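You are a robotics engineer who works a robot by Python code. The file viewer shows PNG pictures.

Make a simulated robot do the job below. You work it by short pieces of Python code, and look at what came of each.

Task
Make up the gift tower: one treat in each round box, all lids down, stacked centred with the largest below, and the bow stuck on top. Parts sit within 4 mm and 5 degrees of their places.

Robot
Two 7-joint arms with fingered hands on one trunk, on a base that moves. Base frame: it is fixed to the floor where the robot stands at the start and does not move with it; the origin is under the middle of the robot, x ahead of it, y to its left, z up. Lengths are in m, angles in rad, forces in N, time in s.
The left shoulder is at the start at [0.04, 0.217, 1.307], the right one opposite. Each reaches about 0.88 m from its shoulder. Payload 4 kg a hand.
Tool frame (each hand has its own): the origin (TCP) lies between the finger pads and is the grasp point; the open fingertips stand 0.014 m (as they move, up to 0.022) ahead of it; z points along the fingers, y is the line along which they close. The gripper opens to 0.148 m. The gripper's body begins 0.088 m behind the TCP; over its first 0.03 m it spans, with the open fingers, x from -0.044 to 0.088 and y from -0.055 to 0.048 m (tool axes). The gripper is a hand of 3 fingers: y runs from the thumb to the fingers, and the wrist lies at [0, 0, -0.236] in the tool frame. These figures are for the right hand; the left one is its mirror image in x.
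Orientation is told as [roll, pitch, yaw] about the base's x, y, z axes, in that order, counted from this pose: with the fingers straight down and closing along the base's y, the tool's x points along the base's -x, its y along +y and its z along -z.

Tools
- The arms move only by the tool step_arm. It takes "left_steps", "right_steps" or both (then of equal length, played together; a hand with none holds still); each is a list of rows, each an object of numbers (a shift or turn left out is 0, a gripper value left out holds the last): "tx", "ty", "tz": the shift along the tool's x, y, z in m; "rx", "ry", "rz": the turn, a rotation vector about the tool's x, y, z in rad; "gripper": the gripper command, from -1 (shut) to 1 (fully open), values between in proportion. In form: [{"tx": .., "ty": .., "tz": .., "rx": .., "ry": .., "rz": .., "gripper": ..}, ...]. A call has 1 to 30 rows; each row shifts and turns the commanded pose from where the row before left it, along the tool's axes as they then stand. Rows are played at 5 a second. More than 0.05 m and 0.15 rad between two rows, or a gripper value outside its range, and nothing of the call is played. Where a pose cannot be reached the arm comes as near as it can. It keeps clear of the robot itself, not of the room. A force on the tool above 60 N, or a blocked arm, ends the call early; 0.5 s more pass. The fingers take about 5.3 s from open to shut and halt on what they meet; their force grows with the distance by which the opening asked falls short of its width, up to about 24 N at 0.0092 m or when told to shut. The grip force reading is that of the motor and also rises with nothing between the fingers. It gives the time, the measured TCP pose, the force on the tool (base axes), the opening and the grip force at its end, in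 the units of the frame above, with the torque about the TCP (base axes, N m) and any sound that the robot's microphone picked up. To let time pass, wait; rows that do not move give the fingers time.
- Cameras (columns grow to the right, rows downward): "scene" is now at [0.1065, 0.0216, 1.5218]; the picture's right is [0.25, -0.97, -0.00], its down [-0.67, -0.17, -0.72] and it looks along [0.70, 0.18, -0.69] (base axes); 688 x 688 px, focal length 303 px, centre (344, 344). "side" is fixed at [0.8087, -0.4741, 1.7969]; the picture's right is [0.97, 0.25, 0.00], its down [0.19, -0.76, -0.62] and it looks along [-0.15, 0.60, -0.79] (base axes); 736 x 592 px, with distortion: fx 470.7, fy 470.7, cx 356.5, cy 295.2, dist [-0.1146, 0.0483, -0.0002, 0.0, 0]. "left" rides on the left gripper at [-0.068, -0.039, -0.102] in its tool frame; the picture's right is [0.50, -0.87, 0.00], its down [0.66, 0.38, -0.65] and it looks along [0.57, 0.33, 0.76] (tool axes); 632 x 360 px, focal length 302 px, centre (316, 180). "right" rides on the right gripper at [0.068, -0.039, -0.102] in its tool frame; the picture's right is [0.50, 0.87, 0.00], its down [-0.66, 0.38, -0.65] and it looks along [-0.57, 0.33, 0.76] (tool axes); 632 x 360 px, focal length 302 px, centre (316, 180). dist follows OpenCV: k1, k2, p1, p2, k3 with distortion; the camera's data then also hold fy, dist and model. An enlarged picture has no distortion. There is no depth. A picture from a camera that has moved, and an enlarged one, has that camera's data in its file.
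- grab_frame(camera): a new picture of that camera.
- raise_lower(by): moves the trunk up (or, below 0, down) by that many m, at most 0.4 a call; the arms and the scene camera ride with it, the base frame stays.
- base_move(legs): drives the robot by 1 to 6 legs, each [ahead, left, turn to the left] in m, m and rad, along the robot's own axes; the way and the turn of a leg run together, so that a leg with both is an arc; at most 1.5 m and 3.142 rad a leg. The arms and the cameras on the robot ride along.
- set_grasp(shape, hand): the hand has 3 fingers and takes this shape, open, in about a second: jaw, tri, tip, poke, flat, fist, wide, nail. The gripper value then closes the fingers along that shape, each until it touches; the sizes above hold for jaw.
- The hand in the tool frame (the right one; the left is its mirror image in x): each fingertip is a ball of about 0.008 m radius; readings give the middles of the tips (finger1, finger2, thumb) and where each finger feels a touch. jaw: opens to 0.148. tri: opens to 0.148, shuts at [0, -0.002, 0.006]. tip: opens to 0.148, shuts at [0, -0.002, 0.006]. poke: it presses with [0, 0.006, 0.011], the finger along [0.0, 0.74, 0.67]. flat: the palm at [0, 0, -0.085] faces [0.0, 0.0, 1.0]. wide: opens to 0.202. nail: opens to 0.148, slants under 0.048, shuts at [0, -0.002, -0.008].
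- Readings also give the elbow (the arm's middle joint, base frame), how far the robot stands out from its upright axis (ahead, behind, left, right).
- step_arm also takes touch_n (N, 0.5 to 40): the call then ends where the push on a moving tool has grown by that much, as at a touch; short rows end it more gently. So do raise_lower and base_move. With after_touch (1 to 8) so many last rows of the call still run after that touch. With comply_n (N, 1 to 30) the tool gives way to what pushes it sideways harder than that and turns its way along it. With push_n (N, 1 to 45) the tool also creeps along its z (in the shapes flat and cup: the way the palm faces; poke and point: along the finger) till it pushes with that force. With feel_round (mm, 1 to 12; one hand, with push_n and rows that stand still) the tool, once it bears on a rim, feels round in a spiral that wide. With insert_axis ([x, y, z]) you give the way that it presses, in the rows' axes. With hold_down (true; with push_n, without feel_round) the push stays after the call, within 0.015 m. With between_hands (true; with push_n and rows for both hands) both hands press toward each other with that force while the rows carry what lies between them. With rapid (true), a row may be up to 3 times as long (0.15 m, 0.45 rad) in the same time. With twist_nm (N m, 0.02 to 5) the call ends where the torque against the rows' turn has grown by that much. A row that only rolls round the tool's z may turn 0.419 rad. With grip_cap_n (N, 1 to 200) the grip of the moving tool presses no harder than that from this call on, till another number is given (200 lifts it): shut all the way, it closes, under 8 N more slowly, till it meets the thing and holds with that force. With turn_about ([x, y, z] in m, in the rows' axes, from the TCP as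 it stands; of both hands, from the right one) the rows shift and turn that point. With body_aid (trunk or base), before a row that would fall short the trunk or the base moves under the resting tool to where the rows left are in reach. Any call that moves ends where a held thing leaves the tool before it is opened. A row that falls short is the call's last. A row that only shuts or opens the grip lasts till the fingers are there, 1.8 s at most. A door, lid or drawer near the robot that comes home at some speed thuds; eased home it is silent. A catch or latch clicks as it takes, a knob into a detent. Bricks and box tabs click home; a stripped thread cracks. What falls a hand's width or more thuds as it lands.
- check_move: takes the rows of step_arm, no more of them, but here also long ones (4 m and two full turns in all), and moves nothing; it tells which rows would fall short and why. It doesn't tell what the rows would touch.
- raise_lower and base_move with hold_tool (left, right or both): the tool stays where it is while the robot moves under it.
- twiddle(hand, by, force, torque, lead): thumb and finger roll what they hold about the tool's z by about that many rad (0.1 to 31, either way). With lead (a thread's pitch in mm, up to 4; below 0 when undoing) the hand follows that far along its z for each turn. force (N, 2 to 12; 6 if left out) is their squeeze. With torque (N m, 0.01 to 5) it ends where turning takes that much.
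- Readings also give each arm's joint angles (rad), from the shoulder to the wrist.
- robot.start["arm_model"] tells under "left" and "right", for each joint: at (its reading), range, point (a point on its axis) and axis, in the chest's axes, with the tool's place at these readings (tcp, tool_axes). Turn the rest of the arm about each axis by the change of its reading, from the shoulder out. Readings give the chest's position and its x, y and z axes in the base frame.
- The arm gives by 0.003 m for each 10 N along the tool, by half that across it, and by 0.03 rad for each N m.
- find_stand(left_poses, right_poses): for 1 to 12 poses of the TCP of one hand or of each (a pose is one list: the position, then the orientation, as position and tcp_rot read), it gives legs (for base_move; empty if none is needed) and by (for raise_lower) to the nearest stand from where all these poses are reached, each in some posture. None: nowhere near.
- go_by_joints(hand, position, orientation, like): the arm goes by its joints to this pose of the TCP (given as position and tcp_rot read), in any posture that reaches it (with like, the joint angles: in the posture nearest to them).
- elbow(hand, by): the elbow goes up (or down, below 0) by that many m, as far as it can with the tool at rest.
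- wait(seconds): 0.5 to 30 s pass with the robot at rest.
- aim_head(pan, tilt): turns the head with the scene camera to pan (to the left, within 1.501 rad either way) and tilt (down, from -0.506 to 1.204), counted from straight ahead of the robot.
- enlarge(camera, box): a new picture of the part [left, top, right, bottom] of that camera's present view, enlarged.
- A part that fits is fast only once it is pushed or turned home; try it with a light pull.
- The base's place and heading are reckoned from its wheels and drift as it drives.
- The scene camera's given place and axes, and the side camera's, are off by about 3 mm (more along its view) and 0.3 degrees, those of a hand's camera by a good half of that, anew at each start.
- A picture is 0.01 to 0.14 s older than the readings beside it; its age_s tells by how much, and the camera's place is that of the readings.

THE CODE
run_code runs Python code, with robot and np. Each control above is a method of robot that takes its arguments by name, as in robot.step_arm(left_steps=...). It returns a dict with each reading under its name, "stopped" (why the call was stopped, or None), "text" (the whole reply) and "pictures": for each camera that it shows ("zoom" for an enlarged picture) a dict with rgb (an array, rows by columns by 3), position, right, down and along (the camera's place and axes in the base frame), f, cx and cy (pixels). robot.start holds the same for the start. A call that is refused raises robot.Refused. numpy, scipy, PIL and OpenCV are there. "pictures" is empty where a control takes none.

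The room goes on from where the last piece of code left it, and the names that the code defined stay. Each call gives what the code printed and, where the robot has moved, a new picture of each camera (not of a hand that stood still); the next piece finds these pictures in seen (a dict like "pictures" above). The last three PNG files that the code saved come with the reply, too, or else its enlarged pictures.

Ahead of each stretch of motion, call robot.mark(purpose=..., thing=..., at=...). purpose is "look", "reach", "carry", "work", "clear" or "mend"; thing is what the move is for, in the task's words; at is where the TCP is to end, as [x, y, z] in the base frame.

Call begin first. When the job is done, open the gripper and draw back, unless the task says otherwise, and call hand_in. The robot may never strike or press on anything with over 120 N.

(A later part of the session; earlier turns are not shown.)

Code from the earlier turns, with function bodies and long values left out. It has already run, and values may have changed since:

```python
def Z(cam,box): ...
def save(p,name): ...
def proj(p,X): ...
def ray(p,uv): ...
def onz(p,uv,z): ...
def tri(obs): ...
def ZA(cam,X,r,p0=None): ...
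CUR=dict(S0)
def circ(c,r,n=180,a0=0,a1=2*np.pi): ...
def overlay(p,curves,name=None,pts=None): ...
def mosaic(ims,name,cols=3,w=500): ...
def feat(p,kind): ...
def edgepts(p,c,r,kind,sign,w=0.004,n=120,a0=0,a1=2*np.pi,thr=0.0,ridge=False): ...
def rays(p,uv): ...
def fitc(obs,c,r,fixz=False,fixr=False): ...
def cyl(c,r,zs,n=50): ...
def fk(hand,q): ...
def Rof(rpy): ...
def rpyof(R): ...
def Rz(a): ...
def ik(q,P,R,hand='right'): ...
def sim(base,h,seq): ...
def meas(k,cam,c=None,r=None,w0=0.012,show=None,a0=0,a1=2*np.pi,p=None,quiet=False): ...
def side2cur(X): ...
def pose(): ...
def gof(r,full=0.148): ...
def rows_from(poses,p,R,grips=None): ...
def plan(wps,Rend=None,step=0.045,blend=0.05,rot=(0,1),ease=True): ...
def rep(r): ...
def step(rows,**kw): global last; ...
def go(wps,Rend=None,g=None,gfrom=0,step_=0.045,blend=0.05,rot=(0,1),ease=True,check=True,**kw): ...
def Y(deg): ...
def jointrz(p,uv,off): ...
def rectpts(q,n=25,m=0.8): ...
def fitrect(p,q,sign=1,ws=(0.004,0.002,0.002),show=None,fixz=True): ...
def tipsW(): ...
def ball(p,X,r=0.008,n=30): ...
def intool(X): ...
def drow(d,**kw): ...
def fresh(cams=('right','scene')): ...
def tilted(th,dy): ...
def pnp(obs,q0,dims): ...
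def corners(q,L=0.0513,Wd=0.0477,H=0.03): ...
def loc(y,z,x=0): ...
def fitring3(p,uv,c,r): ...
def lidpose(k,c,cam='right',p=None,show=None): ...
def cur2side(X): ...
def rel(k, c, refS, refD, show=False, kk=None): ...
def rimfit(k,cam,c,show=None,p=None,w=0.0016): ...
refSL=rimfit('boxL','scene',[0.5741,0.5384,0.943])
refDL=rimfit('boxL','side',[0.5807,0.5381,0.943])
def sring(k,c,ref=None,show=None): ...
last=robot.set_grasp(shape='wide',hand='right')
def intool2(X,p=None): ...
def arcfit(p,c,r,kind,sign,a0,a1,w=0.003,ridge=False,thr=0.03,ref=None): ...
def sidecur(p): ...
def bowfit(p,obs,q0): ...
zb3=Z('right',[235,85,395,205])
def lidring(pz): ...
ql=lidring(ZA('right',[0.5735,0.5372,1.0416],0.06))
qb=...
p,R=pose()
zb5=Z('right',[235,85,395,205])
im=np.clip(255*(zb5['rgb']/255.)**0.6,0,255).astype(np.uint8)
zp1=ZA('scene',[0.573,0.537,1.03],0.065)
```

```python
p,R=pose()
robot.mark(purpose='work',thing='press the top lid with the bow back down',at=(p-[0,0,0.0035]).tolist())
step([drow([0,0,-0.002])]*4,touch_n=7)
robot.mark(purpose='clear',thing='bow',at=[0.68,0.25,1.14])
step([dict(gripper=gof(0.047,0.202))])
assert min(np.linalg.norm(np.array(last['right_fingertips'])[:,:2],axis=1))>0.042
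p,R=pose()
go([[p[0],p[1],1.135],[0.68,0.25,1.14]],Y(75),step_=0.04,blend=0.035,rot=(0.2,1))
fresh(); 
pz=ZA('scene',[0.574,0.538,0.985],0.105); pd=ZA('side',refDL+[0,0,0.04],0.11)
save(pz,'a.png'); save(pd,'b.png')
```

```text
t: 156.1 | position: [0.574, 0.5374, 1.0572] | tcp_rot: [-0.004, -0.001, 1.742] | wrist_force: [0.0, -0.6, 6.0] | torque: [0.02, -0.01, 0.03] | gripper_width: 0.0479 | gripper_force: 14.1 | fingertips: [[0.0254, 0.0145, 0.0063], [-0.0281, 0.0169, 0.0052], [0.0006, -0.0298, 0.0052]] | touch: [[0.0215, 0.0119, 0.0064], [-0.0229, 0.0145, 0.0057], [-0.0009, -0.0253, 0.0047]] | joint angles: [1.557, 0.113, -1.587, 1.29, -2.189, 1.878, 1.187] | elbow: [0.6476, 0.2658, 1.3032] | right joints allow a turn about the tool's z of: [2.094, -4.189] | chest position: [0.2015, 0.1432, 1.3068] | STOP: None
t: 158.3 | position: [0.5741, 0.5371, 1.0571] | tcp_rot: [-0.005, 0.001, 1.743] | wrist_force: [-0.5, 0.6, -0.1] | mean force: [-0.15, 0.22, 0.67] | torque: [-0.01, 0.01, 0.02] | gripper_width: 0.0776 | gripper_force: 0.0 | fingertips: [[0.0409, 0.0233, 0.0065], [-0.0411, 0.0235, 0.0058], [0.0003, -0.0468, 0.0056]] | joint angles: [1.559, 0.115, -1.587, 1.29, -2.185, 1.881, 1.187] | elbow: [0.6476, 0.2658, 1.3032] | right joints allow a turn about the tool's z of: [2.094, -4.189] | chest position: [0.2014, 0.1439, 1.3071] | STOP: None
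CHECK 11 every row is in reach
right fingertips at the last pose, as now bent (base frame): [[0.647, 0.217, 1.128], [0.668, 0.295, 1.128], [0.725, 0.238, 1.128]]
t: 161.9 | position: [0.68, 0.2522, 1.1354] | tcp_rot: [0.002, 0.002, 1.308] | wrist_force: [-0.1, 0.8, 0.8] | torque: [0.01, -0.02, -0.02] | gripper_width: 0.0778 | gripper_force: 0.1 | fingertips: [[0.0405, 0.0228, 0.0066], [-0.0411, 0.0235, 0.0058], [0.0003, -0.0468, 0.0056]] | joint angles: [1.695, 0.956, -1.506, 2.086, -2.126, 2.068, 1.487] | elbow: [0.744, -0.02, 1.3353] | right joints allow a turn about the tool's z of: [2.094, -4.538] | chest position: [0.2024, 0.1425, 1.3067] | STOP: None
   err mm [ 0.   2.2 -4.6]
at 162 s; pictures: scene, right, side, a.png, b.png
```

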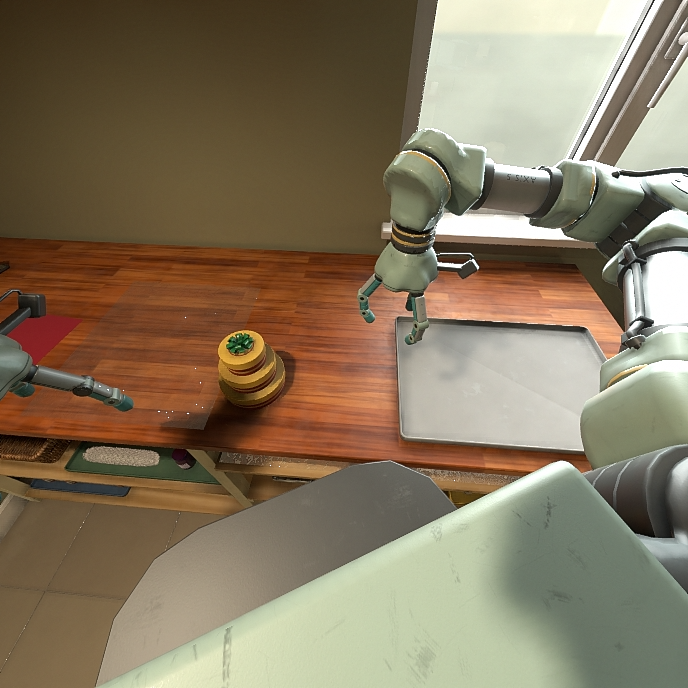

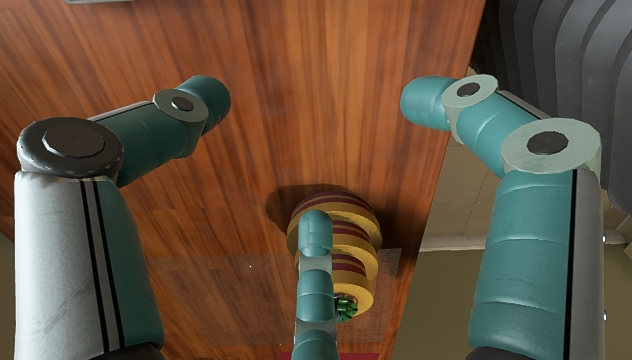

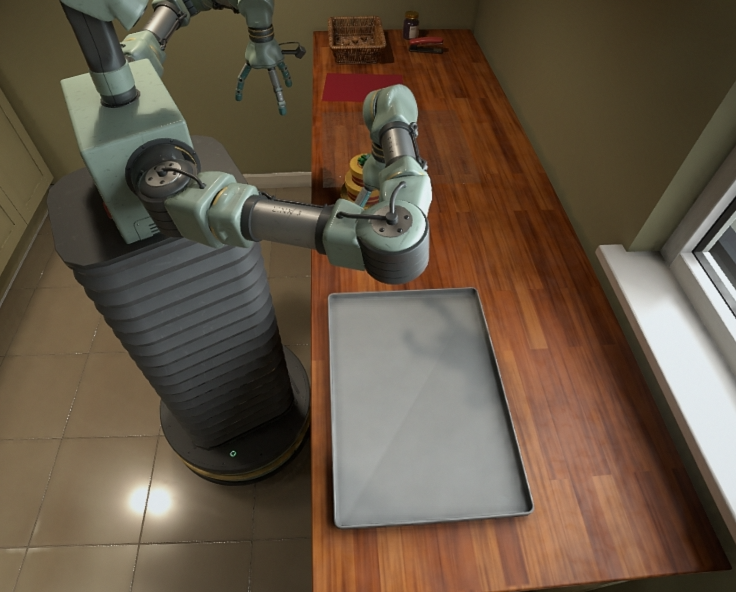

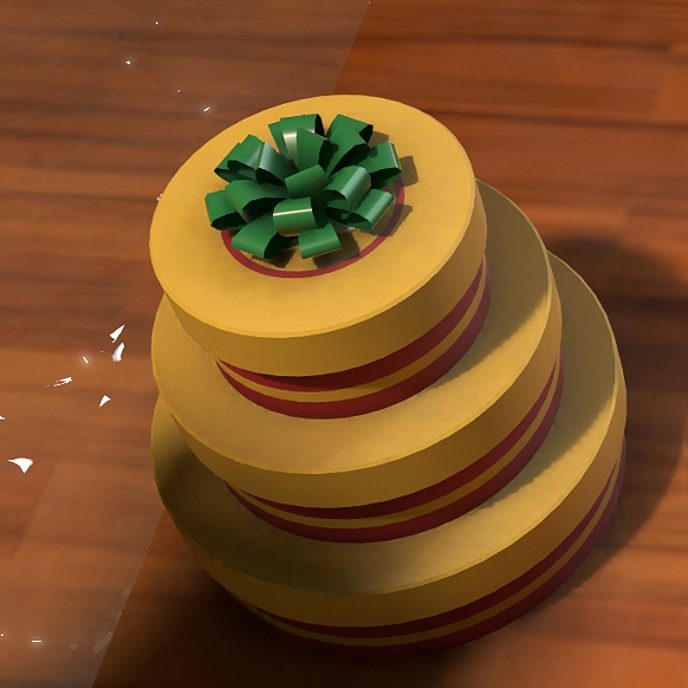

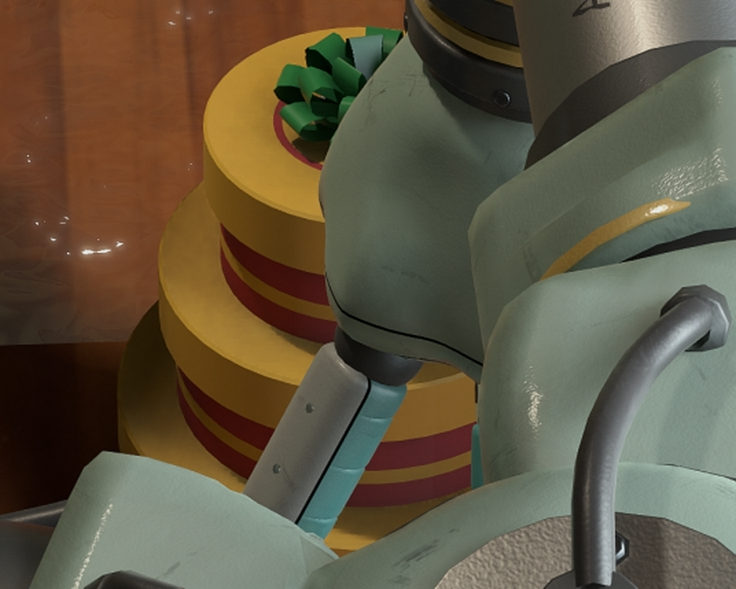

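```python
CUR.update(seen); U=[]
for nm,z,r,sg,a0,a1 in [('lidL lower edge',0.927,0.074,1,185,290),('boxM',0.946,0.0558,-1,175,290),('lidM lower edge',0.974,0.060,1,185,290),('boxS',0.993,0.0418,-1,170,290),('lidS lower edge',1.021,0.046,1,185,285)]:
    print(nm,end=' '); U.append(arcfit(pz,[0.574,0.5378,z],r,'ring',sg,a0,a1,w=0.002,ref=refSL)[1])
print('lidS ring',end=' '); U.append(arcfit(pz,[0.5735,0.537,1.040],0.02471,'ring',1,175,290,w=0.003,ridge=True,ref=refSL)[1])
zb=ZA('scene',[0.574,0.538,1.045],0.05)
overlay(zb,[circ([*refSL[:2],1.050],0.0274,48),circ([*refSL[:2],1.0395],0.046,48)],'a.png')
overlay(pd,[circ([*refDL[:2],1.050],0.0274,48),circ([*refDL[:2],1.0395],0.046,48),circ([*refDL[:2],0.9925],0.060,48)],'b.png')
save(ZA('right',[0.574,0.538,0.98],0.17),'c.png')
```

```text
lidL lower edge arc [  0.0039  -0.2006 -16.    ] 0.06 120
boxM arc [ 0.2283 -0.658   3.    ] 0.053 120
lidM lower edge arc [-0.6515 -1.2356 31.    ] 0.05 120
boxS arc [-0.4452 -0.7373 50.    ] 0.044 120
lidS lower edge arc [-1.1516 -1.2718 78.    ] 0.048 120
lidS ring arc [-0.9792 -1.2996 97.    ] 0.02 120
at 162 s; pictures: a.png, b.png, c.png
```

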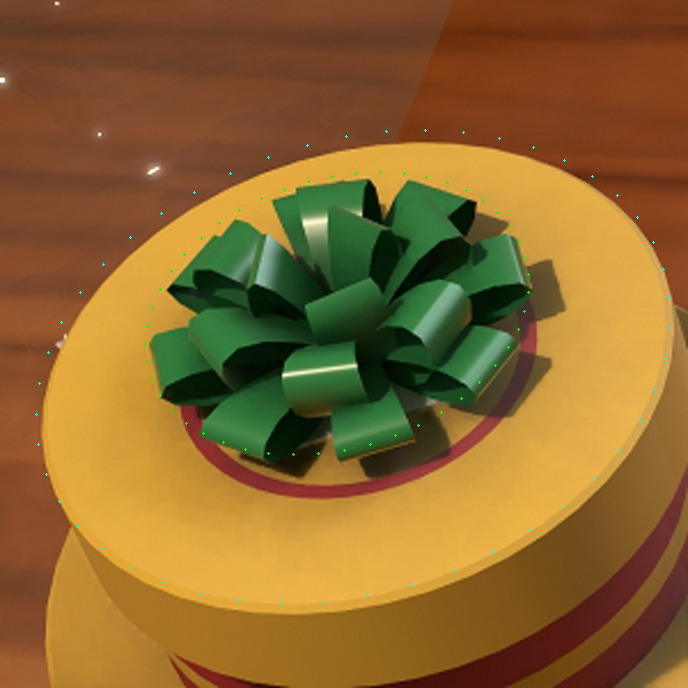

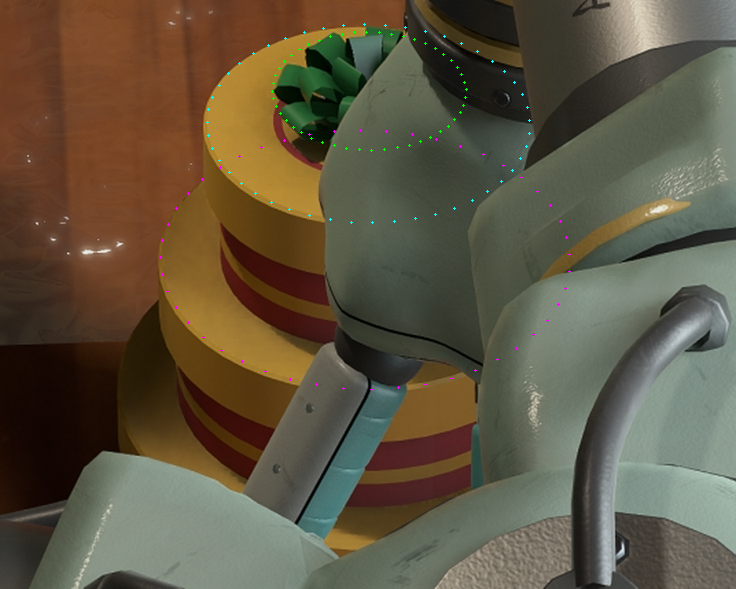

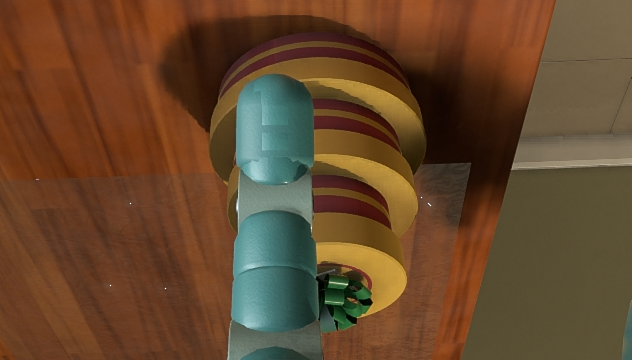

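Request:
hand_in()

```text
Handed in.
```

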